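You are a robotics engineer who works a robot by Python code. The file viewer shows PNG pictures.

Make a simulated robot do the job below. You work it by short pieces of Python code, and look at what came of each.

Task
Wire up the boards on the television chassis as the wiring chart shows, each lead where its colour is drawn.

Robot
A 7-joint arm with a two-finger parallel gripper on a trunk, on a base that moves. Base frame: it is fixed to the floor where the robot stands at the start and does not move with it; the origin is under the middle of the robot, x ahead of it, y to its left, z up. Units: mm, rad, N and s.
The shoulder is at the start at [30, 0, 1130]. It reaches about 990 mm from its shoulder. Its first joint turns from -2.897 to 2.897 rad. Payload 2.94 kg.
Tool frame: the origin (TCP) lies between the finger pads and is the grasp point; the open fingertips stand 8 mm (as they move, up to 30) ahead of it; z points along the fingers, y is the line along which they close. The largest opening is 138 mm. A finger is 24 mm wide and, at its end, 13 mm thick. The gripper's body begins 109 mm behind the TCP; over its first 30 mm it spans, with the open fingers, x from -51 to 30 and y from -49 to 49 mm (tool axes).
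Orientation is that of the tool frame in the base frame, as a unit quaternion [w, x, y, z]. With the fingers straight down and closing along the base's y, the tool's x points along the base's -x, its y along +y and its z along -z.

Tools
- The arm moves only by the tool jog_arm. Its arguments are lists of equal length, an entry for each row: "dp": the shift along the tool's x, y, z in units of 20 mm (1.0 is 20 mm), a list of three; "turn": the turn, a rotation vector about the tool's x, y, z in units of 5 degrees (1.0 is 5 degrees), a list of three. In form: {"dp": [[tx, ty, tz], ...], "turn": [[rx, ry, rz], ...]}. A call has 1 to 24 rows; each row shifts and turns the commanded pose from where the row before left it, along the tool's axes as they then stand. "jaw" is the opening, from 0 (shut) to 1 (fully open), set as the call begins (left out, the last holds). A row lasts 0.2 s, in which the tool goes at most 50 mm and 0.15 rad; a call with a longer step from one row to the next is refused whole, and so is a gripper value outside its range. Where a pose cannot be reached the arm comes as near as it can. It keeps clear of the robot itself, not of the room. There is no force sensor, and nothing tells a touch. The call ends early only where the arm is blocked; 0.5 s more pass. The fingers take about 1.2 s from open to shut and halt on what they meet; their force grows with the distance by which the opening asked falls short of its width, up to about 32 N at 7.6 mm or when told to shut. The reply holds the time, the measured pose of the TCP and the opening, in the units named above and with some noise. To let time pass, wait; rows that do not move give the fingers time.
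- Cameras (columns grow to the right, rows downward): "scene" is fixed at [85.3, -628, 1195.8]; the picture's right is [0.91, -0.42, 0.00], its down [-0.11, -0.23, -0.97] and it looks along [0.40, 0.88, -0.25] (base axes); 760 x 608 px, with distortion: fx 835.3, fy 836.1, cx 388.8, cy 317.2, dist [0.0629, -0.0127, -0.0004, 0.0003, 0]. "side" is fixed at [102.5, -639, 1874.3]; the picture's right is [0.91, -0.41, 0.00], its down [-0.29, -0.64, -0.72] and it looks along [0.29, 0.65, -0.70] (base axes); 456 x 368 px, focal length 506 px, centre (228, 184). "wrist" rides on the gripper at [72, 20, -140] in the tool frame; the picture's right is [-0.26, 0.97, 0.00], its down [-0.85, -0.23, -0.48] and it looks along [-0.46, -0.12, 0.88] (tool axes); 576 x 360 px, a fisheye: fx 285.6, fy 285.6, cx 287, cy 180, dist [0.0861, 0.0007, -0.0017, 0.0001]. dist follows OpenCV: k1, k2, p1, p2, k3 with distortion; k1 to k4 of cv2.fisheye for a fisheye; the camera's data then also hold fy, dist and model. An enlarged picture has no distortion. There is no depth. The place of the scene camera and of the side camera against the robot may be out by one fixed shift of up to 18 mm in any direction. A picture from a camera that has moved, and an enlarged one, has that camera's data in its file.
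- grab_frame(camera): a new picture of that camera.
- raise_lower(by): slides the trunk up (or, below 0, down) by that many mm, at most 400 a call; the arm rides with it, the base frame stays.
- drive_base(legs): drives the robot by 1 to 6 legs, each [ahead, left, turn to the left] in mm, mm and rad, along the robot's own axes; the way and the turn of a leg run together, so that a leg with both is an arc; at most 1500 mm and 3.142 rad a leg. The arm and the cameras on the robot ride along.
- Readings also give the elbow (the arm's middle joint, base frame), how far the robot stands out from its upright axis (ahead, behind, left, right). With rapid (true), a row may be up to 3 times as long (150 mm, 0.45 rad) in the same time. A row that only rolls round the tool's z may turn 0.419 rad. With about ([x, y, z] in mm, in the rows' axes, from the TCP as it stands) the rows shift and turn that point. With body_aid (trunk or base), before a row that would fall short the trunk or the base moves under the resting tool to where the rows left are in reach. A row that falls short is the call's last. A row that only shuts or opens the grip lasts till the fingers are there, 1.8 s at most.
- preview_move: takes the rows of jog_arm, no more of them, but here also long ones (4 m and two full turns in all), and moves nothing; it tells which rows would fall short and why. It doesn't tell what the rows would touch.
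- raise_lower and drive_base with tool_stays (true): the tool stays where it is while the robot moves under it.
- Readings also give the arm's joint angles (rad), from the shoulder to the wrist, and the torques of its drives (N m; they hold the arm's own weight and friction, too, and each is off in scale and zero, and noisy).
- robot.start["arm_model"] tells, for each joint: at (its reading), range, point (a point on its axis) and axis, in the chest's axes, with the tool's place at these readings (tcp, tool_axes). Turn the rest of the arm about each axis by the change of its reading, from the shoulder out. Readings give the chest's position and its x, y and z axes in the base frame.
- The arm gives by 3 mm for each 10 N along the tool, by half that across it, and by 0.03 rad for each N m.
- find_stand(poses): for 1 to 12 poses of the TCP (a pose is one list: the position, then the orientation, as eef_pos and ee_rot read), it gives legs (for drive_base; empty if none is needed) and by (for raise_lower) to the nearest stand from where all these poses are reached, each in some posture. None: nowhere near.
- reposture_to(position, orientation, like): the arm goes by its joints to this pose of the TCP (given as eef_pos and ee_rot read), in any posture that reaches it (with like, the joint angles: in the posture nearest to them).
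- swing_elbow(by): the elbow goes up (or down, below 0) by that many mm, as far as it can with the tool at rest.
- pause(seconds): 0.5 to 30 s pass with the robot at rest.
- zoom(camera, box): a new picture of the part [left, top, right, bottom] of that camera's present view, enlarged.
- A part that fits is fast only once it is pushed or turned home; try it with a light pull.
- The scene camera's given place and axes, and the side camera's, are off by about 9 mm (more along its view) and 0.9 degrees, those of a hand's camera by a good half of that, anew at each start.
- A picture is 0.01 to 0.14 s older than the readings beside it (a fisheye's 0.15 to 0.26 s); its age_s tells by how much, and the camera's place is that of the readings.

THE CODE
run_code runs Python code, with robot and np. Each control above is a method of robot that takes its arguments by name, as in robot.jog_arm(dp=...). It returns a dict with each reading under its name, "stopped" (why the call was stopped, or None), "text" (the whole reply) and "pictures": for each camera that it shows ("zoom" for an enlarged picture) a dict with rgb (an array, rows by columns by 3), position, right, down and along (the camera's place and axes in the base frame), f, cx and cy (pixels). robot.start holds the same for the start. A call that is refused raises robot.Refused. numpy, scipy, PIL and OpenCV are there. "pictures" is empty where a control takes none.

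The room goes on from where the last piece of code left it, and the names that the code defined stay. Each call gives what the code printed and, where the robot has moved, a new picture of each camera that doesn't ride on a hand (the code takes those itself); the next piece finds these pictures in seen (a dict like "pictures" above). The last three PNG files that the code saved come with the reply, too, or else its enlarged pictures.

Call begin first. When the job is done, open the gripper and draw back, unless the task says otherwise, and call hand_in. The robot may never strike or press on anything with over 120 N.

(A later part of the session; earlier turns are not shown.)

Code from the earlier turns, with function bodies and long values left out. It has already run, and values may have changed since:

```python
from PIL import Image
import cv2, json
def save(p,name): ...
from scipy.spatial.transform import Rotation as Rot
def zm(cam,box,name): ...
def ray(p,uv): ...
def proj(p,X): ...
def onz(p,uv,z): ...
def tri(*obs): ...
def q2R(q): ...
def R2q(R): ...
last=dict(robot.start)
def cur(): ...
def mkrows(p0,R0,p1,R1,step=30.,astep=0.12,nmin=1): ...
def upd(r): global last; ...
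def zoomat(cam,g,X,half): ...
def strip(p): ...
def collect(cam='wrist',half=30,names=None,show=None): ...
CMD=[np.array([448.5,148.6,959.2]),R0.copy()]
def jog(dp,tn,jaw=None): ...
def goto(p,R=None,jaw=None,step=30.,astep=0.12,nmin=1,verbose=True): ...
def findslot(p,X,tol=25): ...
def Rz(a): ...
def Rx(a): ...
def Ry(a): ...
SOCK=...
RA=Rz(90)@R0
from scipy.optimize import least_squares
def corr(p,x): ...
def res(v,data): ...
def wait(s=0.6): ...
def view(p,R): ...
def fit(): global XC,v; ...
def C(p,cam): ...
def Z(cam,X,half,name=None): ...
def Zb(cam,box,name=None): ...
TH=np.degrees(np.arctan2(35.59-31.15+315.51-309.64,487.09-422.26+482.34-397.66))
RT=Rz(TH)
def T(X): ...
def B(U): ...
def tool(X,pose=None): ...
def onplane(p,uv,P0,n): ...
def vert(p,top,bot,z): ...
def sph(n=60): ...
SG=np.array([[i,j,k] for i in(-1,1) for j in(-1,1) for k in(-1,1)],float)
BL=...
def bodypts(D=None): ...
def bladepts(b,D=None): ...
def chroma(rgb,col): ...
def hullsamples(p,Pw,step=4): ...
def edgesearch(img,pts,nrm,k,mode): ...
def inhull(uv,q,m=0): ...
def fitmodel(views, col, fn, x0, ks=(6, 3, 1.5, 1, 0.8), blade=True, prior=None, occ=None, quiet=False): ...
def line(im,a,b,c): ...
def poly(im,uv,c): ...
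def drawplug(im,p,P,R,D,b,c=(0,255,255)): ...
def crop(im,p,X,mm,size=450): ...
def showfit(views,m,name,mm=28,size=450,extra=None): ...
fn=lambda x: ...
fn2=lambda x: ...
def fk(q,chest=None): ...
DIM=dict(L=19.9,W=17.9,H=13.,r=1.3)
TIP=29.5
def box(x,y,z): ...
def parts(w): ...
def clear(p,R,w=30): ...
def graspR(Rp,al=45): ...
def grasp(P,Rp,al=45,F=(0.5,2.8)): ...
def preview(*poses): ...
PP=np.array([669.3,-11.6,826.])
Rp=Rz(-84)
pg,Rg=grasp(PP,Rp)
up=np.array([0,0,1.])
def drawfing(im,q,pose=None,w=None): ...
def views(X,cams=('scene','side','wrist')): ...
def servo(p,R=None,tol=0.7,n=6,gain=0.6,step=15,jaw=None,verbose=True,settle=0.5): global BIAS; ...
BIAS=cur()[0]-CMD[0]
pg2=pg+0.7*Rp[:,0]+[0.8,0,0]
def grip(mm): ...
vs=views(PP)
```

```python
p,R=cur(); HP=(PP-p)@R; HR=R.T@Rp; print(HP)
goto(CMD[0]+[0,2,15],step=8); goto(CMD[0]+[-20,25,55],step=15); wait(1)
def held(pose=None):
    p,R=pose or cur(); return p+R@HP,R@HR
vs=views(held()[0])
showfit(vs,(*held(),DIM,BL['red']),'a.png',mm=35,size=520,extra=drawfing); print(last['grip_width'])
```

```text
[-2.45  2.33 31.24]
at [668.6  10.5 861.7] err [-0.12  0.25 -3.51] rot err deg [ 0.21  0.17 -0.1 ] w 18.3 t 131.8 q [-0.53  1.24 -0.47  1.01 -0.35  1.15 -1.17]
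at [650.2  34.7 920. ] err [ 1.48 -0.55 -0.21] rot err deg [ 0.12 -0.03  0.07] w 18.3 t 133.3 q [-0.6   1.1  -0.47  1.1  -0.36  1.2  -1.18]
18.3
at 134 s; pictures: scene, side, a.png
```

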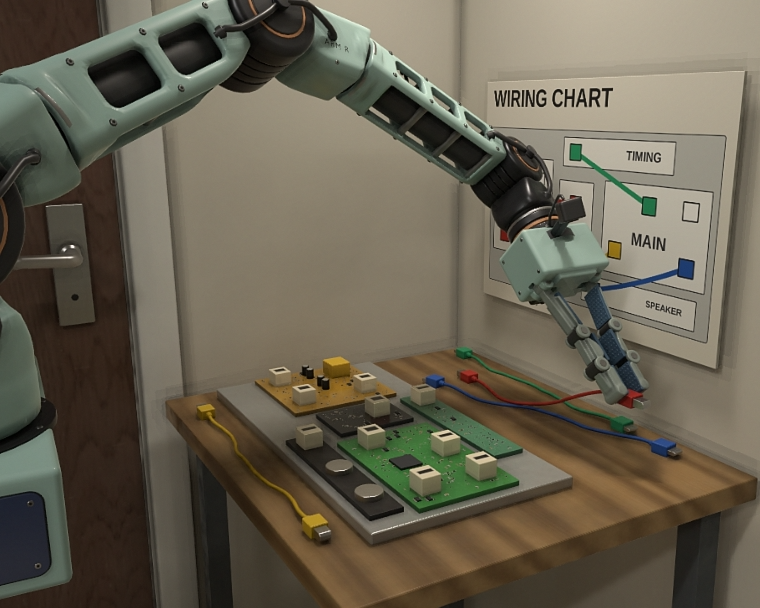

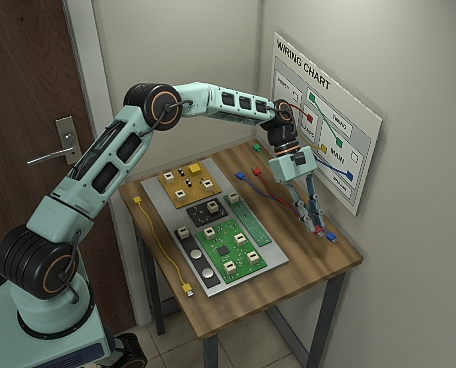

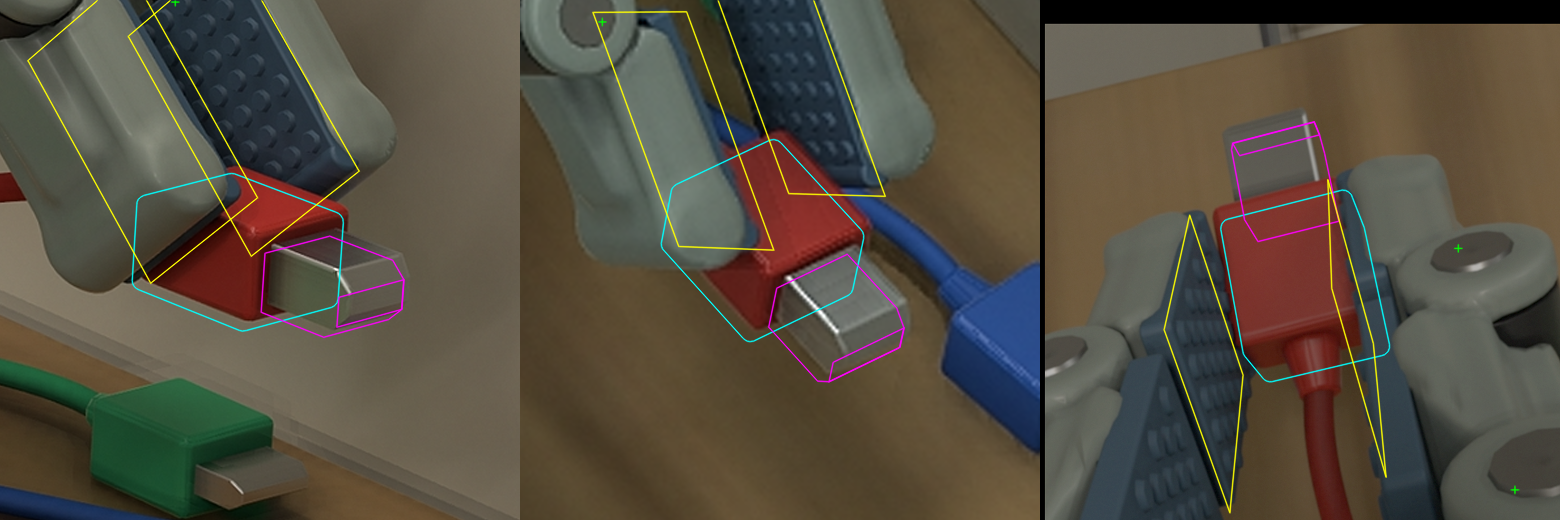

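```python
def plugto(P,Rp,**k):
    R=Rp@HR.T; return goto(np.array(P)-R@HP,R,**k)
def Rins(pitch=90,yaw=0,sgn=-1): # plug frame, blade first along sgn*w, pitched down
    return Rz(TH+sgn*90+yaw)@Ry(pitch)
plugto(B([590,40,920]),Rins(30),step=20,astep=0.08)
plugto(B([530,120,925]),Rins(65),step=20,astep=0.08); wait()
```

```text
at [587.6  84.  950.4] err [-0.09 -2.25 -0.44] rot err deg [-0.02 -0.11  0.15] w 18.3 t 136.1 q [-0.44  0.73 -0.26  1.44 -0.1   1.03 -1.35]
at [524.1 143.6 951.6] err [ 0.48  0.33 -1.88] rot err deg [ 0.41 -0.11  0.12] w 18.3 t 138.2 q [-0.05  0.56  0.06  1.75  0.44  0.86 -1.83]
at 139 s; pictures: scene, side
```

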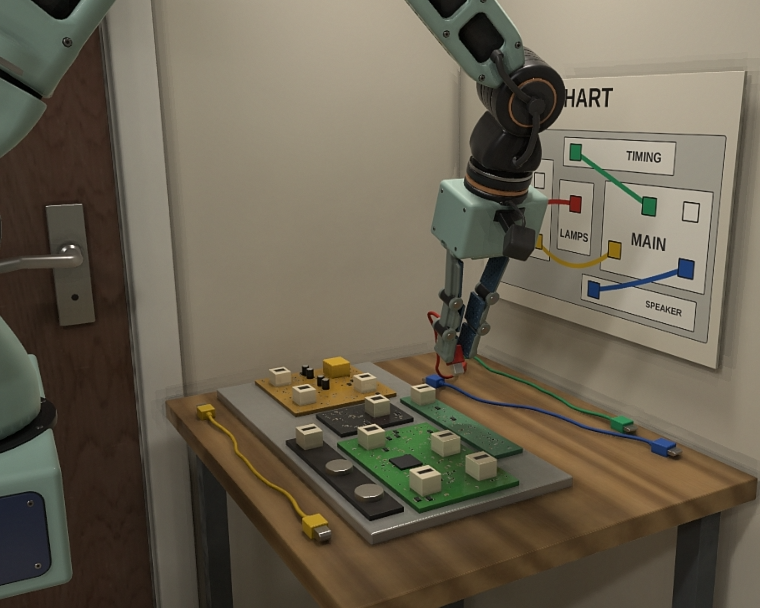

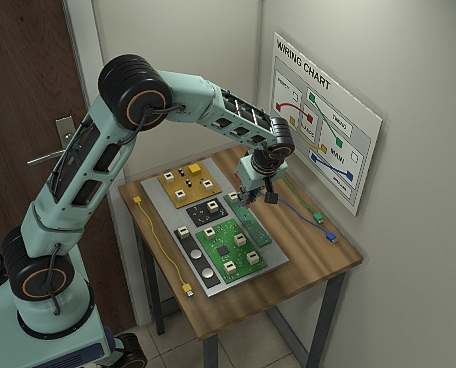

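```python
SK=np.array(SOCK['L_red'])
plugto(SK+[5,-15,60],Rins(90),step=20,astep=0.08)
plugto(SK+[0,0,22.5+15],Rins(90),step=10); wait(1)
def drawslot(im,q,SKp,wt=(12.6,9)):
    poly(im,proj(q,B([[-wt[0]/2,-wt[1]/2,0],[wt[0]/2,-wt[1]/2,0],[wt[0]/2,wt[1]/2,0],[-wt[0]/2,wt[1]/2,0]])+SKp),(0,255,0))
vs=views(SK+[0,0,20])
def ex(im,q): drawfing(im,q); drawslot(im,q,SK)
P_,R_=held()
showfit(vs,(P_,R_,DIM,BL['red']),'a.png',mm=45,size=520,extra=ex); print(last['grip_width'])
Zb('scene',[300,240,560,448],'b.png'); g=robot.grab_frame(camera='wrist')['pictures']['wrist']; save(g,'c.png')
```

```text
at [470.3 196.  935.8] err [-1.68  0.67 -0.23] rot err deg [ 0.29 -0.   -0.25] w 18.3 t 140.4 q [ 0.25  0.64  0.31  1.95  0.88  0.84 -2.32]
at [467.7 210.3 913.5] err [ 0.72 -0.03 -0.03] rot err deg [ 0.14  0.14 -0.19] w 18.3 t 141.6 q [ 0.23  0.69  0.33  1.97  0.91  0.78 -2.36]
18.3
at 143 s; pictures: scene, side, a.png, b.png, c.png
```

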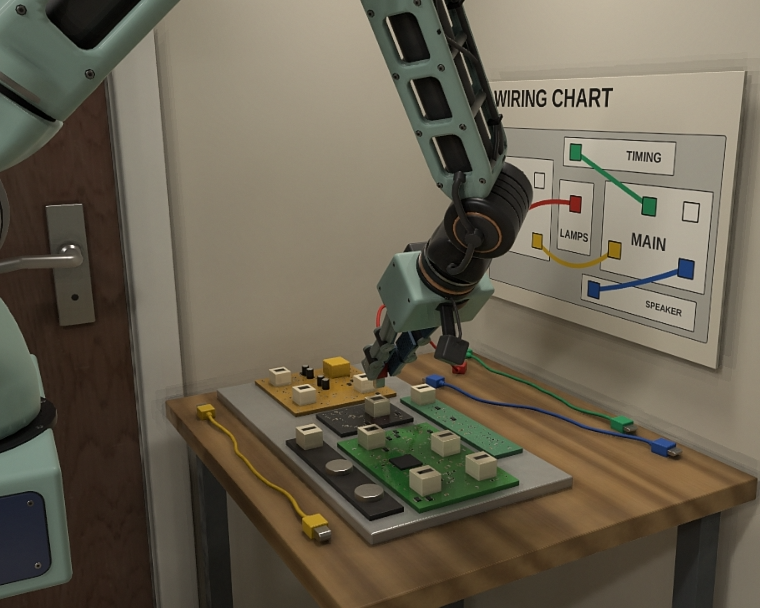

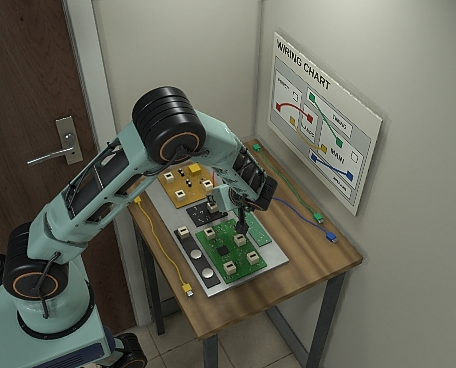

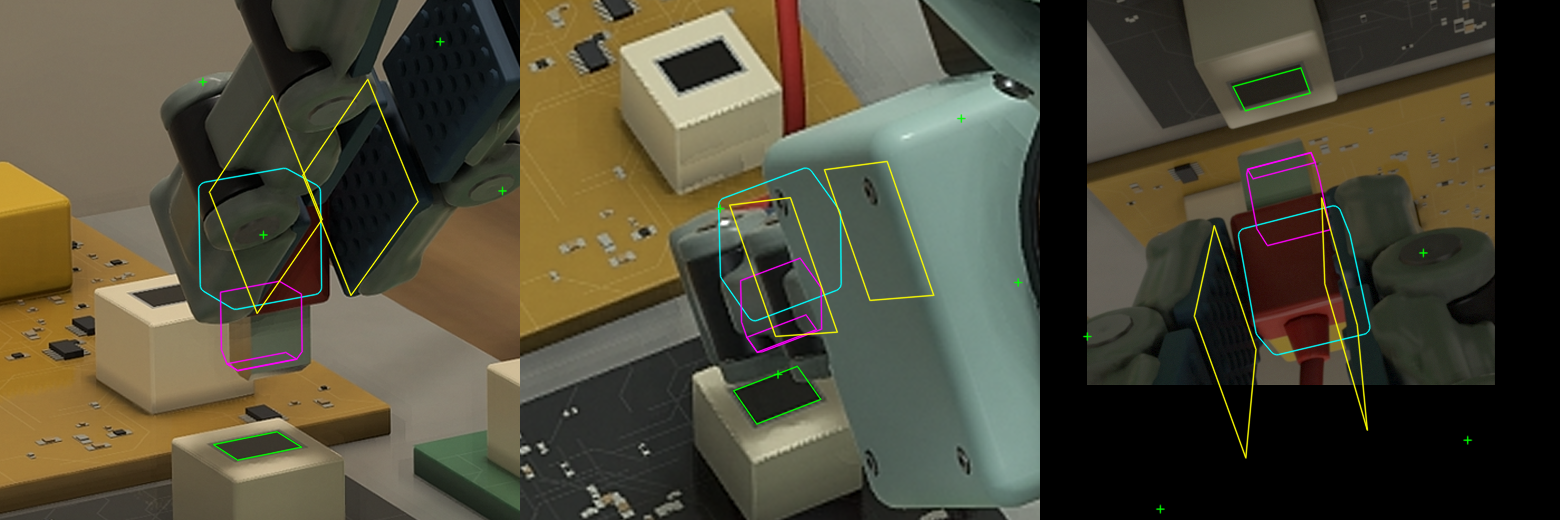

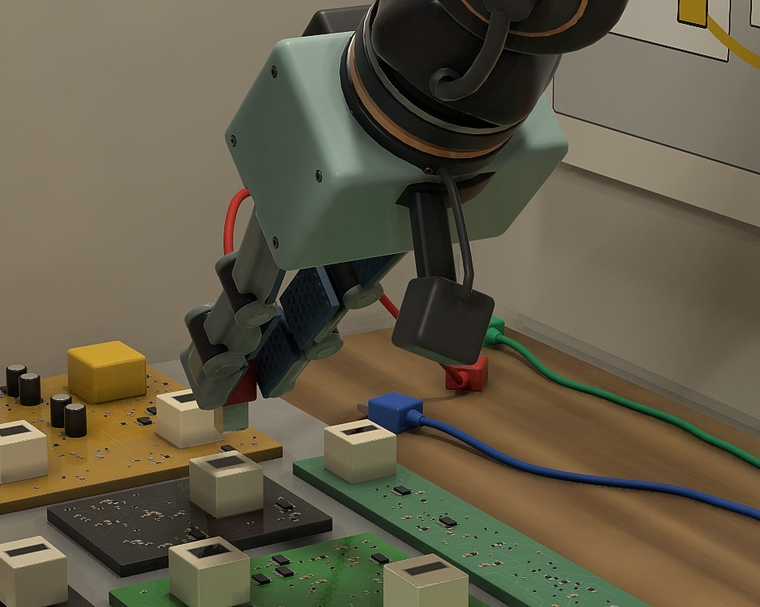

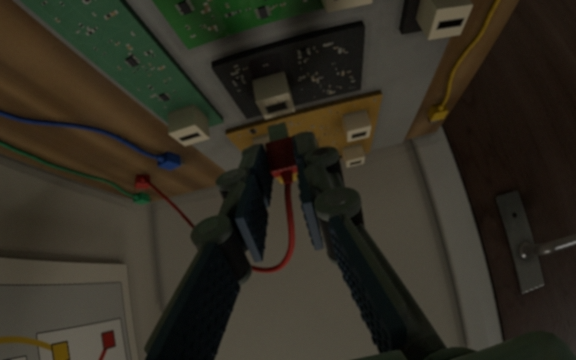

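```python
USED=set()
def wristfix(verbose=True,skip=()):
    g=C(robot.grab_frame(camera='wrist')['pictures']['wrist'],'wrist'); ob=[]
    for k in SOCK:
        if k in USED or k in skip: continue
        X=np.array(SOCK[k]); d=X-g['position']
        if d@g['along']<50 or np.linalg.norm(d)>380: continue
        p=zoomat('wrist',g,X,30)
        if p is None: continue
        p=C(p,'wrist'); b=findslot(p,X,tol=3.5)
        if b is not None: ob.append((k,p,b[1],X))
    def rs(x):
        return np.concatenate([(proj(corr(p,x),X)[0]-uv)*np.linalg.norm(X-p['position'])/p['f']/0.1 for k,p,uv,X in ob]+[x[:3]/1.5,x[3:]/0.4])
    sol=least_squares(rs,np.zeros(6),loss='soft_l1')
    if verbose: print('wristfix',sol.x,[(o[0],np.round(e*0.1,2).tolist()) for o,e in zip(ob,sol.fun[:-6].reshape(-1,2))])
    return sol.x
def fingocc(P,Rp,pose=None):
    p,R=pose or cur(); y0=((P-p)@R)[1]; o=[]
    for sg in(-1,1):
        o.append(box([-13,13],[y0+sg*8.6,y0+sg*24],[TIP+1,-10])@R.T+p)
    return o,p,R
def fitheld(vs,col,P0,R0_,prior=(1.5,1.5,1.5,3,2,1.5),ks=(2.5,1.5,1,.7,.5)):
    fn=lambda x:(P0+x[:3],R0_@Rot.from_rotvec(np.radians([x[5],x[3],x[4]])).as_matrix(),DIM,BL[col])
    oc,p,R=fingocc(P0,R0_)
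    vs2=[]
    for q in vs:
        q=dict(q); y=((q['position']-P0)@R)[1]
        q['occ']=[o for o,sg in zip(oc,(-1,1)) if sg*y>0 or abs(y)<9]; vs2.append(q)
    x=fitmodel(vs2,col,fn,np.zeros(6),ks=ks,prior=np.array(prior)*5); return fn(x)
import inspect
src=inspect.getsource(fitmodel) if False else None
def fitmodel(views,col,fn,x0,ks=(6,3,1.5,1,0.8),blade=True,prior=None,quiet=False):
    x=np.array(x0,float)
    pre=[(cv2.GaussianBlur(chroma(p['rgb'],col),(0,0),0.7),cv2.GaussianBlur(p['rgb'].astype(np.float32),(0,0),1.0)) for p in views]
    for it,kmm in enumerate(ks):
        P,R,D,b=fn(x); M=[]
        for p,(ch,im) in zip(views,pre):
            s=p['f']/np.linalg.norm(P-p['position'])
            bw=bodypts(D)@R.T+P; hs,uvb=hullsamples(p,bw,max(3,s*.6))
            i,j=hs[:,0].astype(int),hs[:,1].astype(int); t=hs[:,2:3]; q=uvb[i]*(1-t)+uvb[j]*t; n=hs[:,3:]
            o,ok=edgesearch(ch,q,n,max(2,kmm*s),'mask')
            lw=bladepts(b,D)@R.T+P; uvl=proj(p,lw); front=(p['position']-P-R[:,0]*D['L']/2)@R[:,0]>0
            if front: ok&=~inhull(uvl,q,1.0*s)
            else: ok&=~inhull(proj(p,(SG*[5,3.2,3.2]+[-D['L']/2-5,0,0])@R.T+P),q,0.5*s)
            oc=[proj(p,O) for O in p.get('occ',[])]
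            for O in oc: ok&=~inhull(O,q,0.3*s)
            M.append((p,s,0,i[ok],j[ok],t[ok],n[ok],(q+o[:,None]*n)[ok]))
            if blade and kmm<=2.6:
                hs,uvl=hullsamples(p,lw,max(3,s*.4)); i,j=hs[:,0].astype(int),hs[:,1].astype(int); t=hs[:,2:3]; q=uvl[i]*(1-t)+uvl[j]*t; n=hs[:,3:]
                o,ok=edgesearch(im,q,n,max(2,kmm*s),'grad')
                if not front: ok&=~inhull(uvb,q,1.0*s)
                for O in oc: ok&=~inhull(O,q,0.8*s)
                M.append((p,s,1,i[ok],j[ok],t[ok],n[ok],(q+o[:,None]*n)[ok]))
        def rs(x):
            P,R,D,b=fn(x); G=[bodypts(D)@R.T+P,bladepts(b,D)@R.T+P]; out=[]
            for p,s,w,i,j,t,n,q in M:
                if len(i): out.append(((proj(p,G[w][i]*(1-t)+G[w][j]*t)-q)*n).sum(1)/s)
            if prior is not None: out.append((x-np.array(x0))/np.array(prior))
            return np.concatenate(out)
        sol=least_squares(rs,x,loss='cauchy',f_scale=max(.15,kmm/5)); x=sol.x
    if not quiet: print('fit',x,'n',[len(m[3]) for m in M],'med',round(float(np.median(abs(sol.fun))),3))
    return x
HP=HP+[1.8,-1.3,0]
def look(col,SK,name='a.png',cams=('scene','wrist'),mm=30,fix=True,**k):
    P_,R_=held(); xw=wristfix() if fix else np.zeros(6)
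    X=P_+R_[:,0]*12
    vs=[Z(c,X,{'scene':62,'side':38,'wrist':48}[c]) for c in cams]
    vs=[corr(p,xw) if p['cam']=='wrist' else p for p in vs]
    m=fitheld(vs,col,P_,R_,**k)
    wt=(12.6,9) if col in('red','yel') else (15,5.5)
    ims=[]
    for p in vs:
        im,q=crop(p['rgb'],p,X,mm,640); drawplug(im,q,*m); drawslot(im,q,SK,wt); ims.append(im)
    Image.fromarray(np.hstack(ims)).save(name)
    tip=m[0]+m[1][:,0]*(10+BL[col]['l'])
    print('tip-socket (u,w,z)',T(tip-SK),'axis',T(m[1][:,0]),'width axis',T(m[1][:,1]))
    p,R=cur(); print('HP',(m[0]-p)@R)
    return m
m=look('red',SK)
```

```text
wristfix [-0.15  1.44 -0.82  0.24  0.2   0.19] [('L_red', [0.03, -0.02]), ('T_green', [-0.09, 0.0]), ('S_blue', [-0.03, 0.02]), ('P_red', [-0.01, -0.02]), ('P_yel', [0.13, 0.01])]
fit [-0.54 -0.16  0.08  0.64  1.17  3.96] n [41, 42, 65, 69] med 0.083
tip-socket (u,w,z) [ 2.3  -1.26 14.14] axis [ 0.02  0.01 -1.  ] width axis [ 1.   -0.07  0.02]
HP [-0.62  1.58 31.09]
at 143 s; pictures: a.png
```

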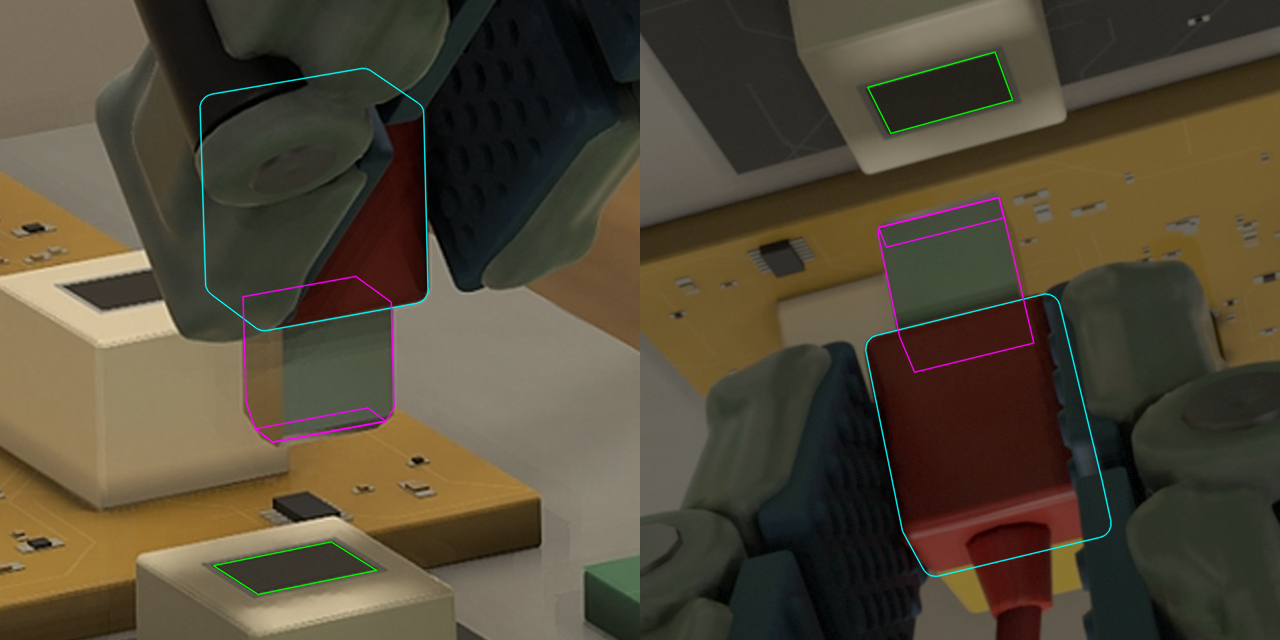

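```python
p,R=cur(); HP=(m[0]-p)@R
P_,R_=held()
tgt=p+ (SK+[0,0,22.5+4]-m[0]) 
BIAS=cur()[0]-CMD[0]
servo(tgt,CMD[1],tol=0.6)
def plain(X,name,mm=22,cams=('scene','wrist'),size=700):
    ims=[]
    for c in cams:
        p=Z(c,X,{'scene':62,'side':38,'wrist':48}[c]); ims.append(crop(p['rgb'],p,X,mm,size)[0])
    Image.fromarray(np.hstack(ims)).save(name)
m=look('red',SK,prior=(1.5,1.5,1.5,1,.3,.1))
plain(SK+[0,0,10],'b.png')
```

```text
servo 6 at [466.5 211.3 903. ] err [ 0.36 -0.32 -0.66] rot [ 0.14  0.08 -0.04] bias [0.09 0.11 0.23] w 18.3 tq [  0.44 -10.39   2.3   -5.37   0.41   0.69   0.06]
wristfix [ 0.56  0.47 -0.08  0.11  0.11  0.23] [('L_red', [0.05, 0.28]), ('T_green', [-0.07, -0.07]), ('S_blue', [-0.03, -0.01]), ('P_red', [-0.03, -0.01]), ('P_yel', [0.14, -0.02])]
fit [0.66 0.03 0.25 0.36 0.73 0.  ] n [47, 45, 65, 62] med 0.075
tip-socket (u,w,z) [ 1.26 -0.16  3.59] axis [ 0.01  0.01 -1.  ] width axis [ 1.   -0.    0.01]
HP [-0.78  0.91 30.91]
at 148 s; pictures: scene, side, a.png, b.png
```

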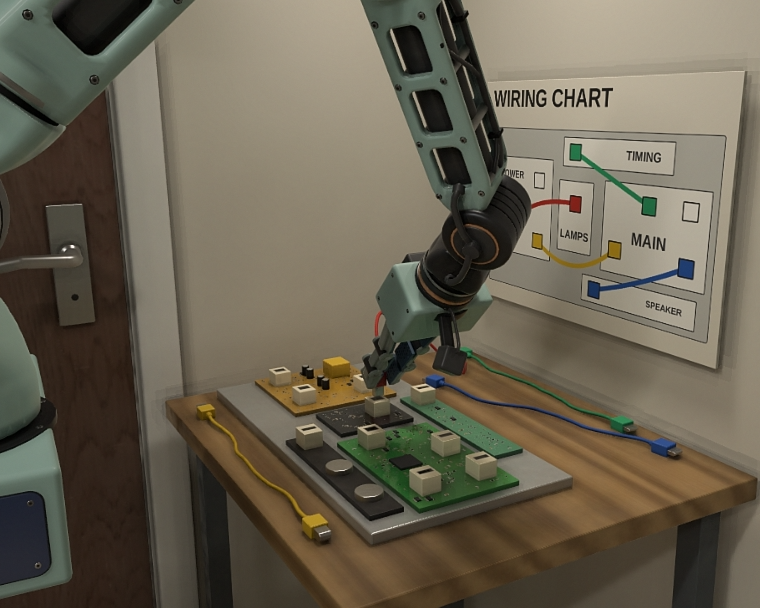

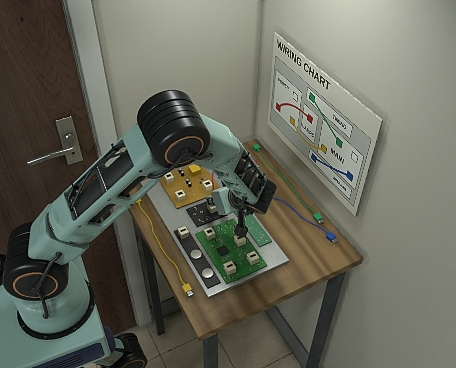

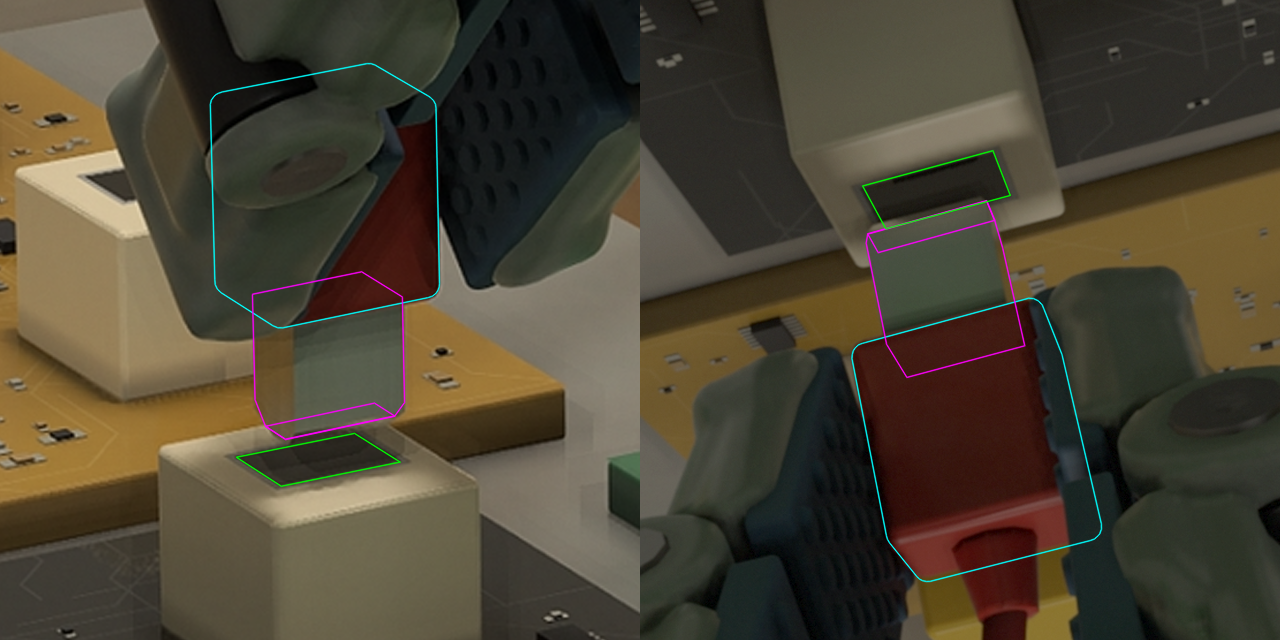

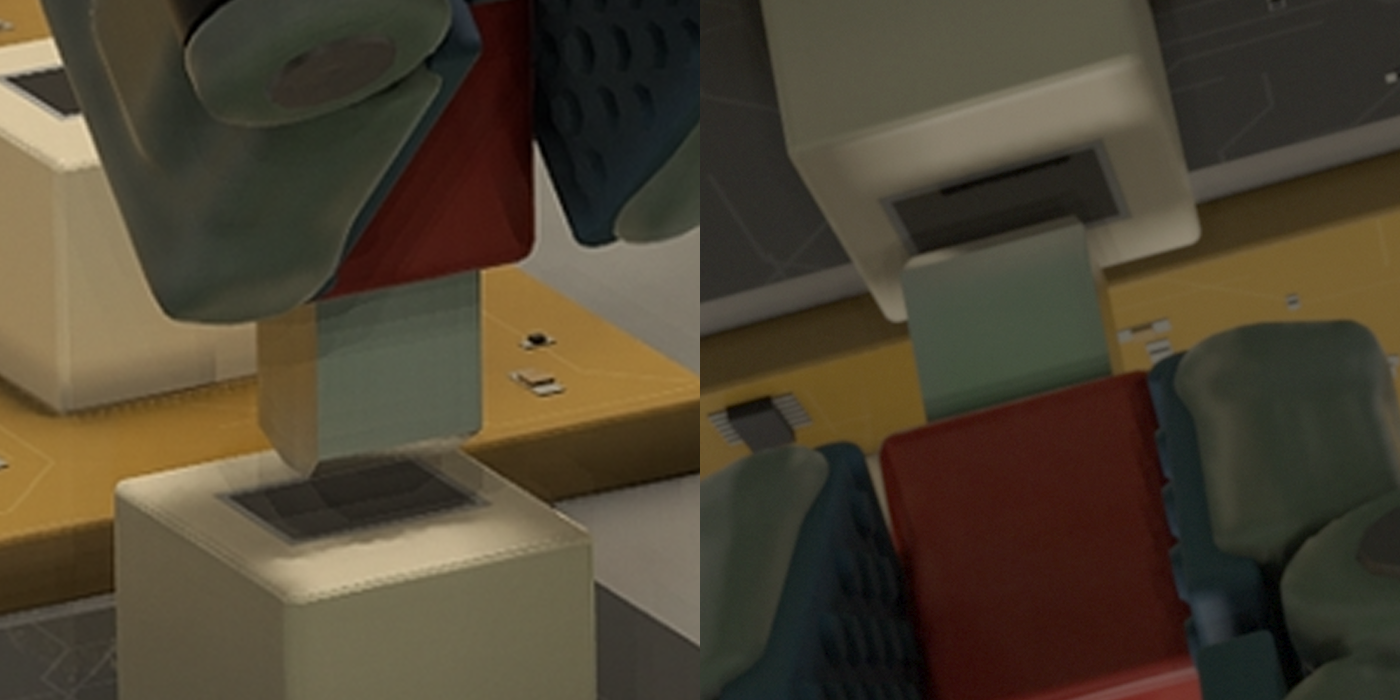

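```python
p,R=cur(); HP=(m[0]-p)@R
def tipof(m,col): return m[0]+m[1][:,0]*(10+BL[col]['l'])
tgt=p+(SK+[0,0,1.5]-tipof(m,'red'))
servo(tgt,CMD[1],tol=np.array([0.4,0.6,1.0]),n=10,gain=0.5)
m=look('red',SK,prior=(1.5,1.5,1.5,1,.3,.1))
```

```text
servo 4 at [465.4 210.8 900.7] err [ 0.16 -0.58 -0.21] rot [ 0.14  0.08 -0.04] bias [ 0.54  0.26 -0.57] w 18.3 tq [  0.28 -10.04   2.09  -5.18   0.37   0.68   0.07]
wristfix [ 0.21  0.39 -0.28  0.44  0.4   0.04] [('L_red', [0.03, 0.82]), ('T_green', [-0.06, -0.07]), ('S_blue', [-0.03, -0.0]), ('P_red', [-0.02, -0.0]), ('P_yel', [0.14, -0.03])]
fit [-0.13  0.52  0.91  0.28  0.39  0.01] n [37, 46, 63, 64] med 0.063
tip-socket (u,w,z) [-0.1  -0.09  2.2 ] axis [ 0.01  0.01 -1.  ] width axis [ 1.   -0.    0.01]
HP [-1.8   1.01 30.64]
at 152 s; pictures: scene, side, a.png
```

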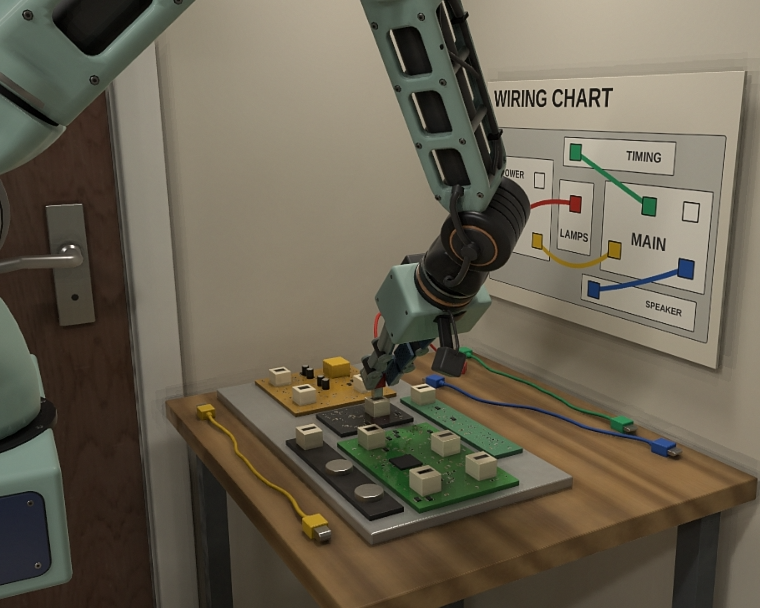

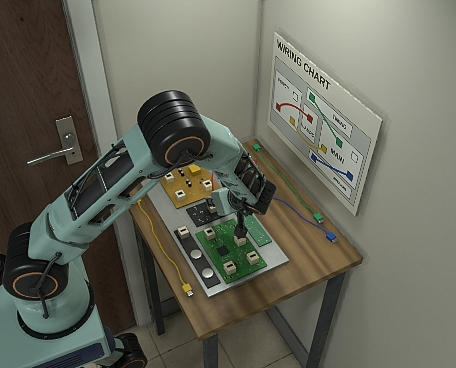

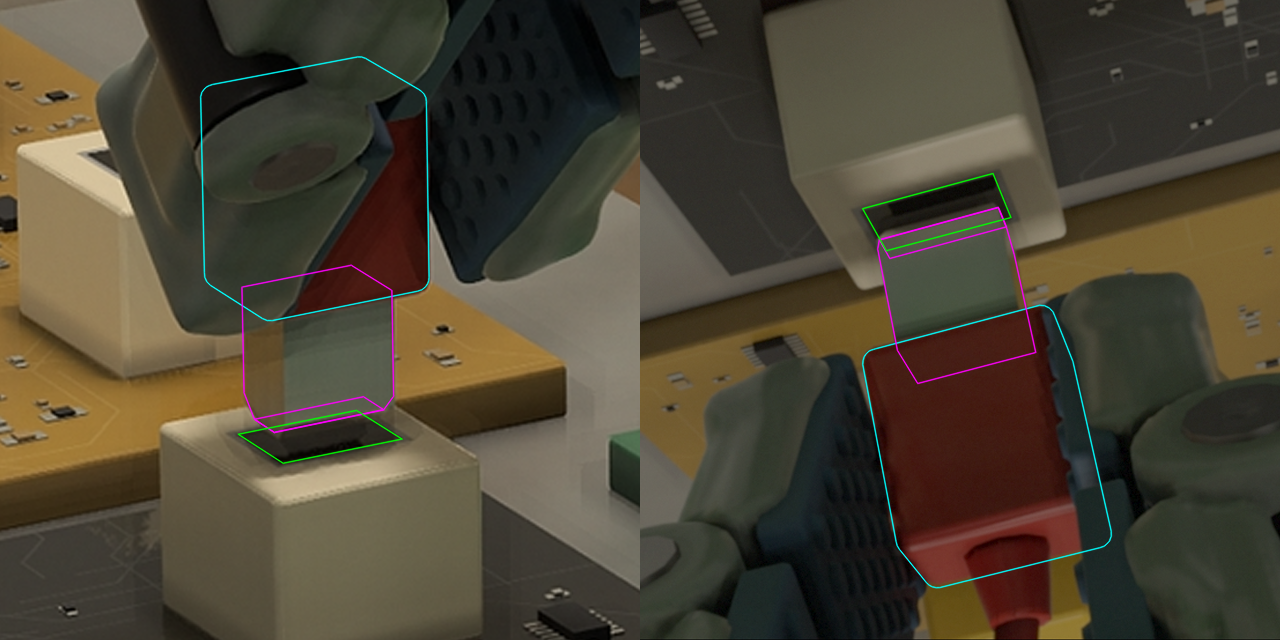

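```python
p,R=cur(); HP=(m[0]-p)@R; USED.add('L_red')
def push(dz,step=3,d=(0,0)):
    goto(CMD[0]+B([d[0],d[1],-dz]),step=step,verbose=False); wait(0.6)
    print('push',dz,'at',cur()[0],'meas-cmd',cur()[0]-CMD[0],'rot',np.degrees(Rot.from_matrix(cur()[1]@CMD[1].T).as_rotvec()),'w',last['grip_width'],'tq',np.array(last['joint torques']))
push(6.5)
m=look('red',SK,prior=(1.5,1.5,1.5,1,.3,.1)); plain(SK+[0,0,8],'b.png')
```

```text
push 6.5 at [465.  210.6 895.6] meas-cmd [ 0.26 -0.52  0.65] rot [ 0.51 -0.06 -0.1 ] w 18.3 tq [ 0.82 -9.39  0.81 -3.9  -0.16  0.05  0.14]
wristfix [ 0.17  0.43 -0.32  0.1   0.26  0.28] [('T_green', [-0.04, -0.01]), ('S_blue', [-0.02, 0.02]), ('P_red', [-0.02, 0.0]), ('P_yel', [0.15, -0.01])]
fit [ 0.65  0.31 -1.11  6.89  1.38  0.01] n [44, 23, 62, 55] med 0.072
tip-socket (u,w,z) [ 0.68  2.86 -3.67] axis [ 0.03  0.13 -0.99] width axis [ 1.   -0.    0.03]
HP [-1.19  0.35 31.61]
at 154 s; pictures: scene, side, a.png, b.png
```

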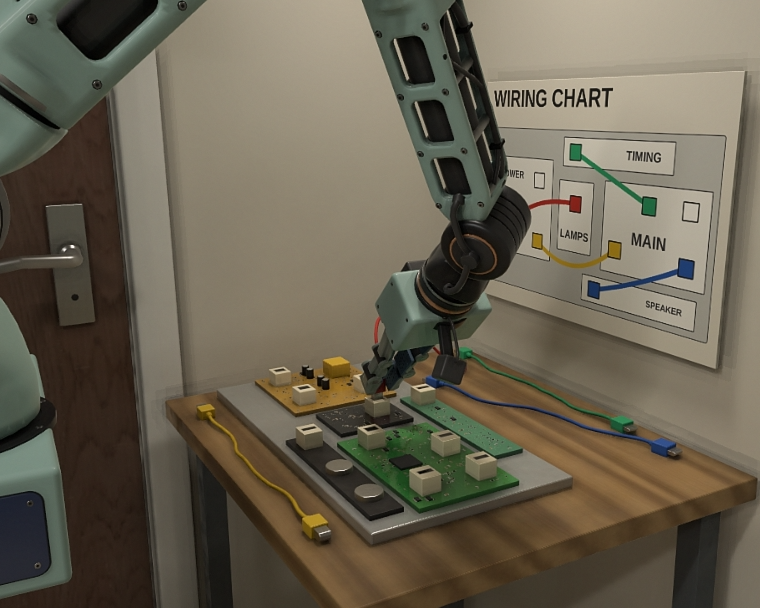

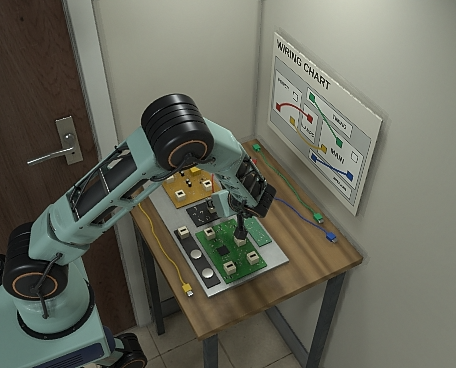

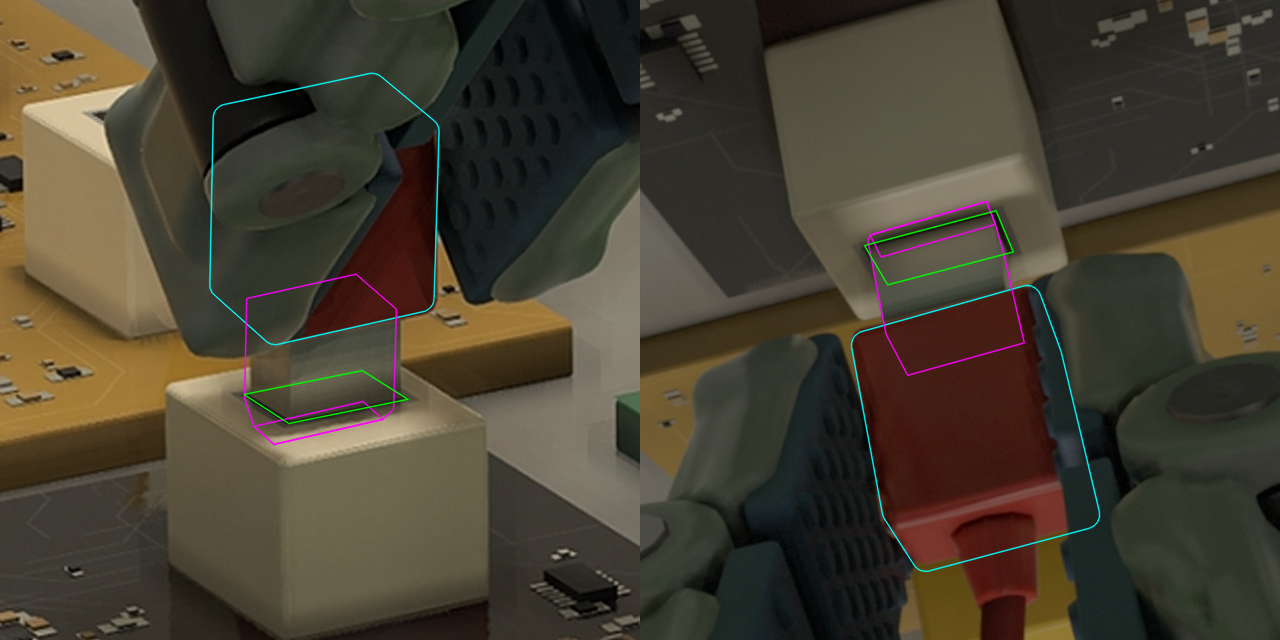

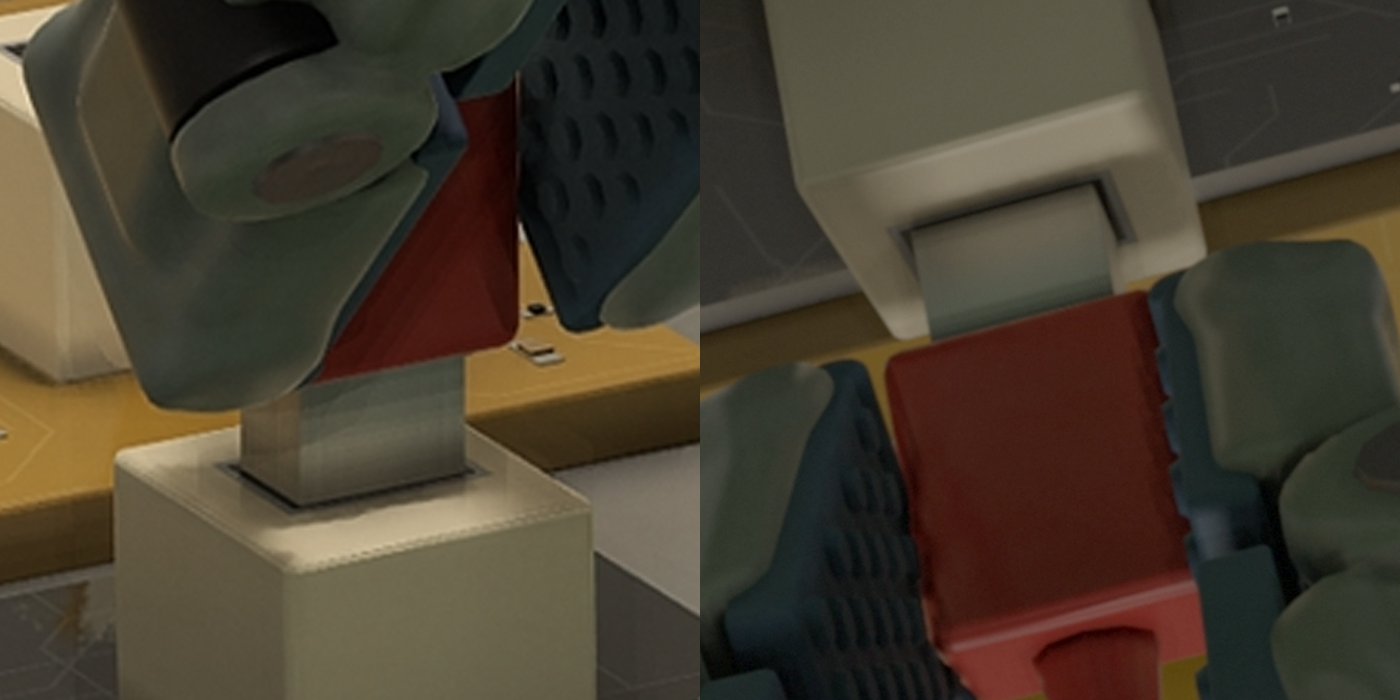

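```python
TQ0=np.array([0.28,-10.04,2.09,-5.18,0.37,0.68,0.07])
def force(X=None):
    pp,RR,pts,ax=fk(last['joint angles']); X=pp+RR@[0,0,35] if X is None else X
    J=np.cross(ax,(X-pts)/1000.); w=np.array([1,1,1,1,2.5,2.5,2.5])
    return T(np.linalg.lstsq(J*w[:,None],(np.array(last['joint torques'])-TQ0)*w,rcond=None)[0])
def push(dz,step=3,d=(0,0)):
    goto(CMD[0]+B([d[0],d[1],-dz]),step=step,verbose=False); wait(0.6)
    print('push',dz,'at',cur()[0],'meas-cmd',cur()[0]-CMD[0],'rot',np.degrees(Rot.from_matrix(cur()[1]@CMD[1].T).as_rotvec()),'w',last['grip_width'],'F',force())
print(force())
push(3); push(3)
plain(SK+[0,0,8],'b.png')
```

```text
[-0.9  -1.77 -2.62]
push 3 at [464.6 211.7 892.4] meas-cmd [-0.14  0.58  0.45] rot [ 0.4   0.04 -0.14] w 18.3 F [-0.36 -0.79 -2.85]
push 3 at [465.1 210.  891.5] meas-cmd [ 0.36 -1.12  2.55] rot [ 0.76 -0.03 -0.35] w 18.3 F [-1.29 -1.71 -5.38]
at 156 s; pictures: scene, side, b.png
```

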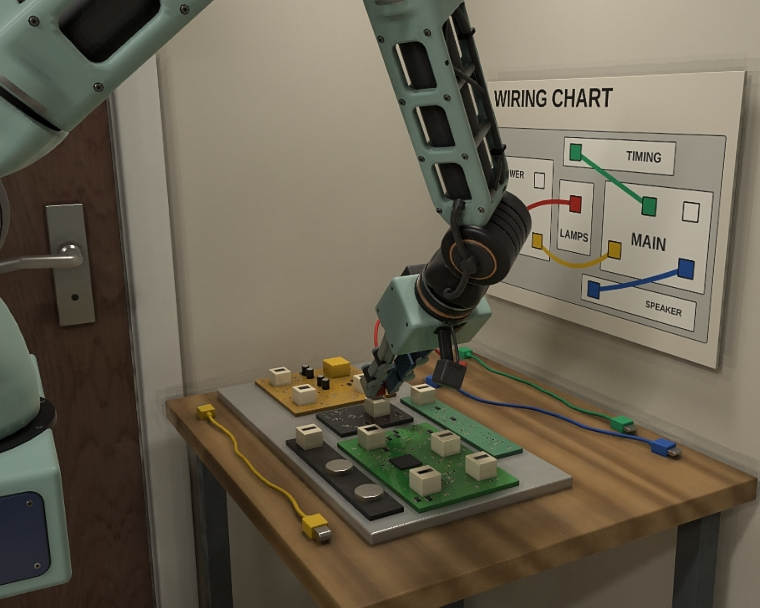

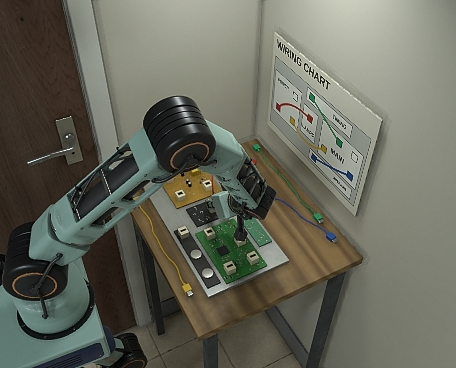

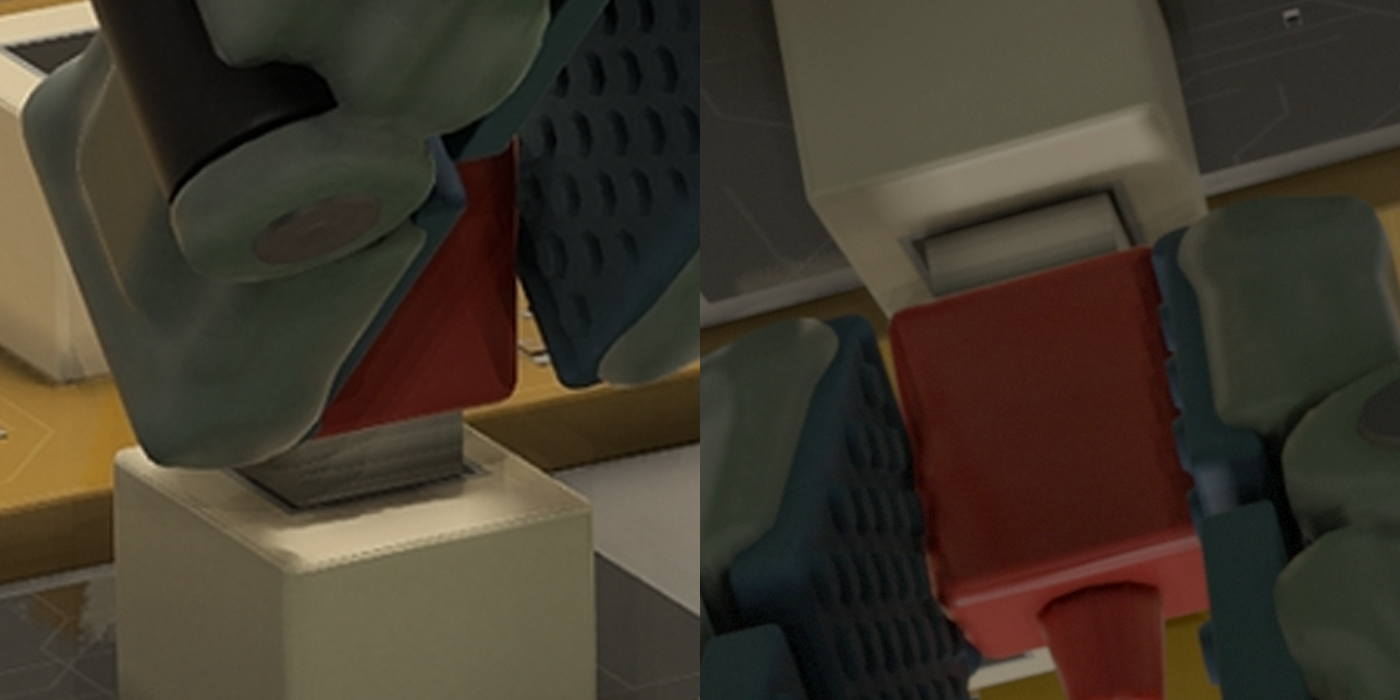

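```python
push(3,d=(0,0.7)); push(3,d=(0,0.7))
plain(SK+[0,0,8],'b.png')
```

```text
push 3 at [464.7 211.2 889.9] meas-cmd [ 0.01 -0.62  3.95] rot [ 0.84 -0.1  -0.38] w 18.3 F [-2.06 -0.2  -8.58]
push 3 at [465.4 210.7 886. ] meas-cmd [ 0.76 -1.82  3.05] rot [ 0.47  0.03 -0.32] w 18.3 F [-0.05  2.5  -6.89]
at 158 s; pictures: scene, side, b.png
```

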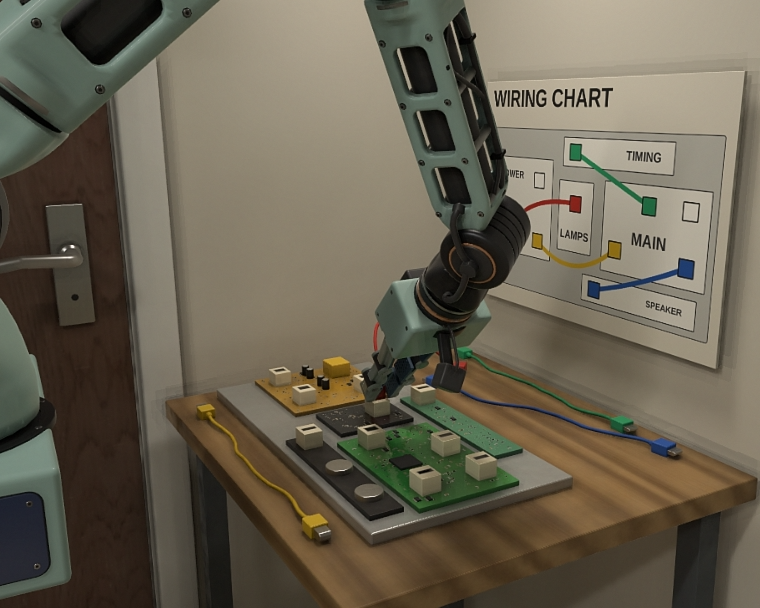

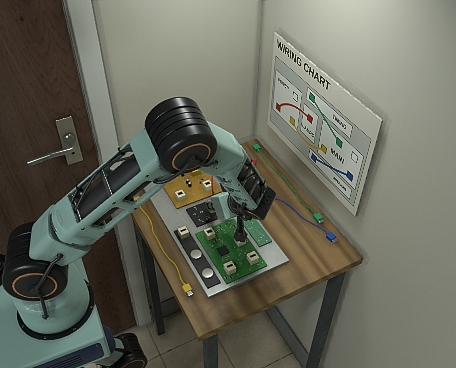

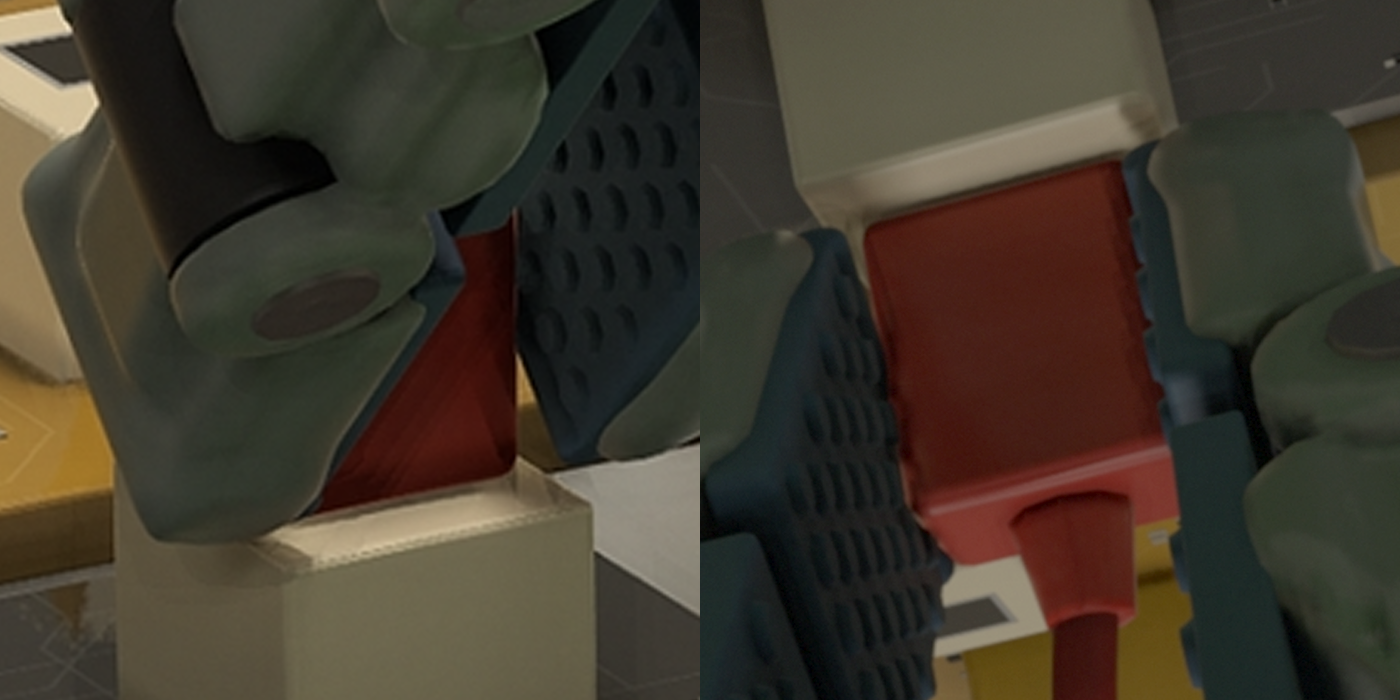

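```python
push(2.5); plain(SK+[0,0,8],'a.png')
push(-5.5,d=(0,-1.4)); push(-2); push(-1.5)
plain(SK+[0,0,8],'b.png')
```

```text
push 2.5 at [465.4 210.6 885.9] meas-cmd [ 0.76 -1.92  5.45] rot [ 0.68 -0.02 -0.17] w 18.3 F [  0.17   3.14 -11.85]
push -5.5 at [465.3 210.7 886. ] meas-cmd [ 0.56 -0.42  0.05] rot [ 0.47  0.03 -0.32] w 18.3 F [-1.53 -0.49 -3.31]
push -2 at [465.4 210.9 886.1] meas-cmd [ 0.66 -0.22 -1.85] rot [ 0.03  0.18 -0.08] w 18.3 F [ 0.15 -0.06  2.86]
push -1.5 at [465.4 211.  886.2] meas-cmd [ 0.66 -0.12 -3.25] rot [-0.04  0.1  -0.11] w 18.3 F [-0.38 -1.14  5.59]
at 162 s; pictures: scene, side, a.png, b.png
```

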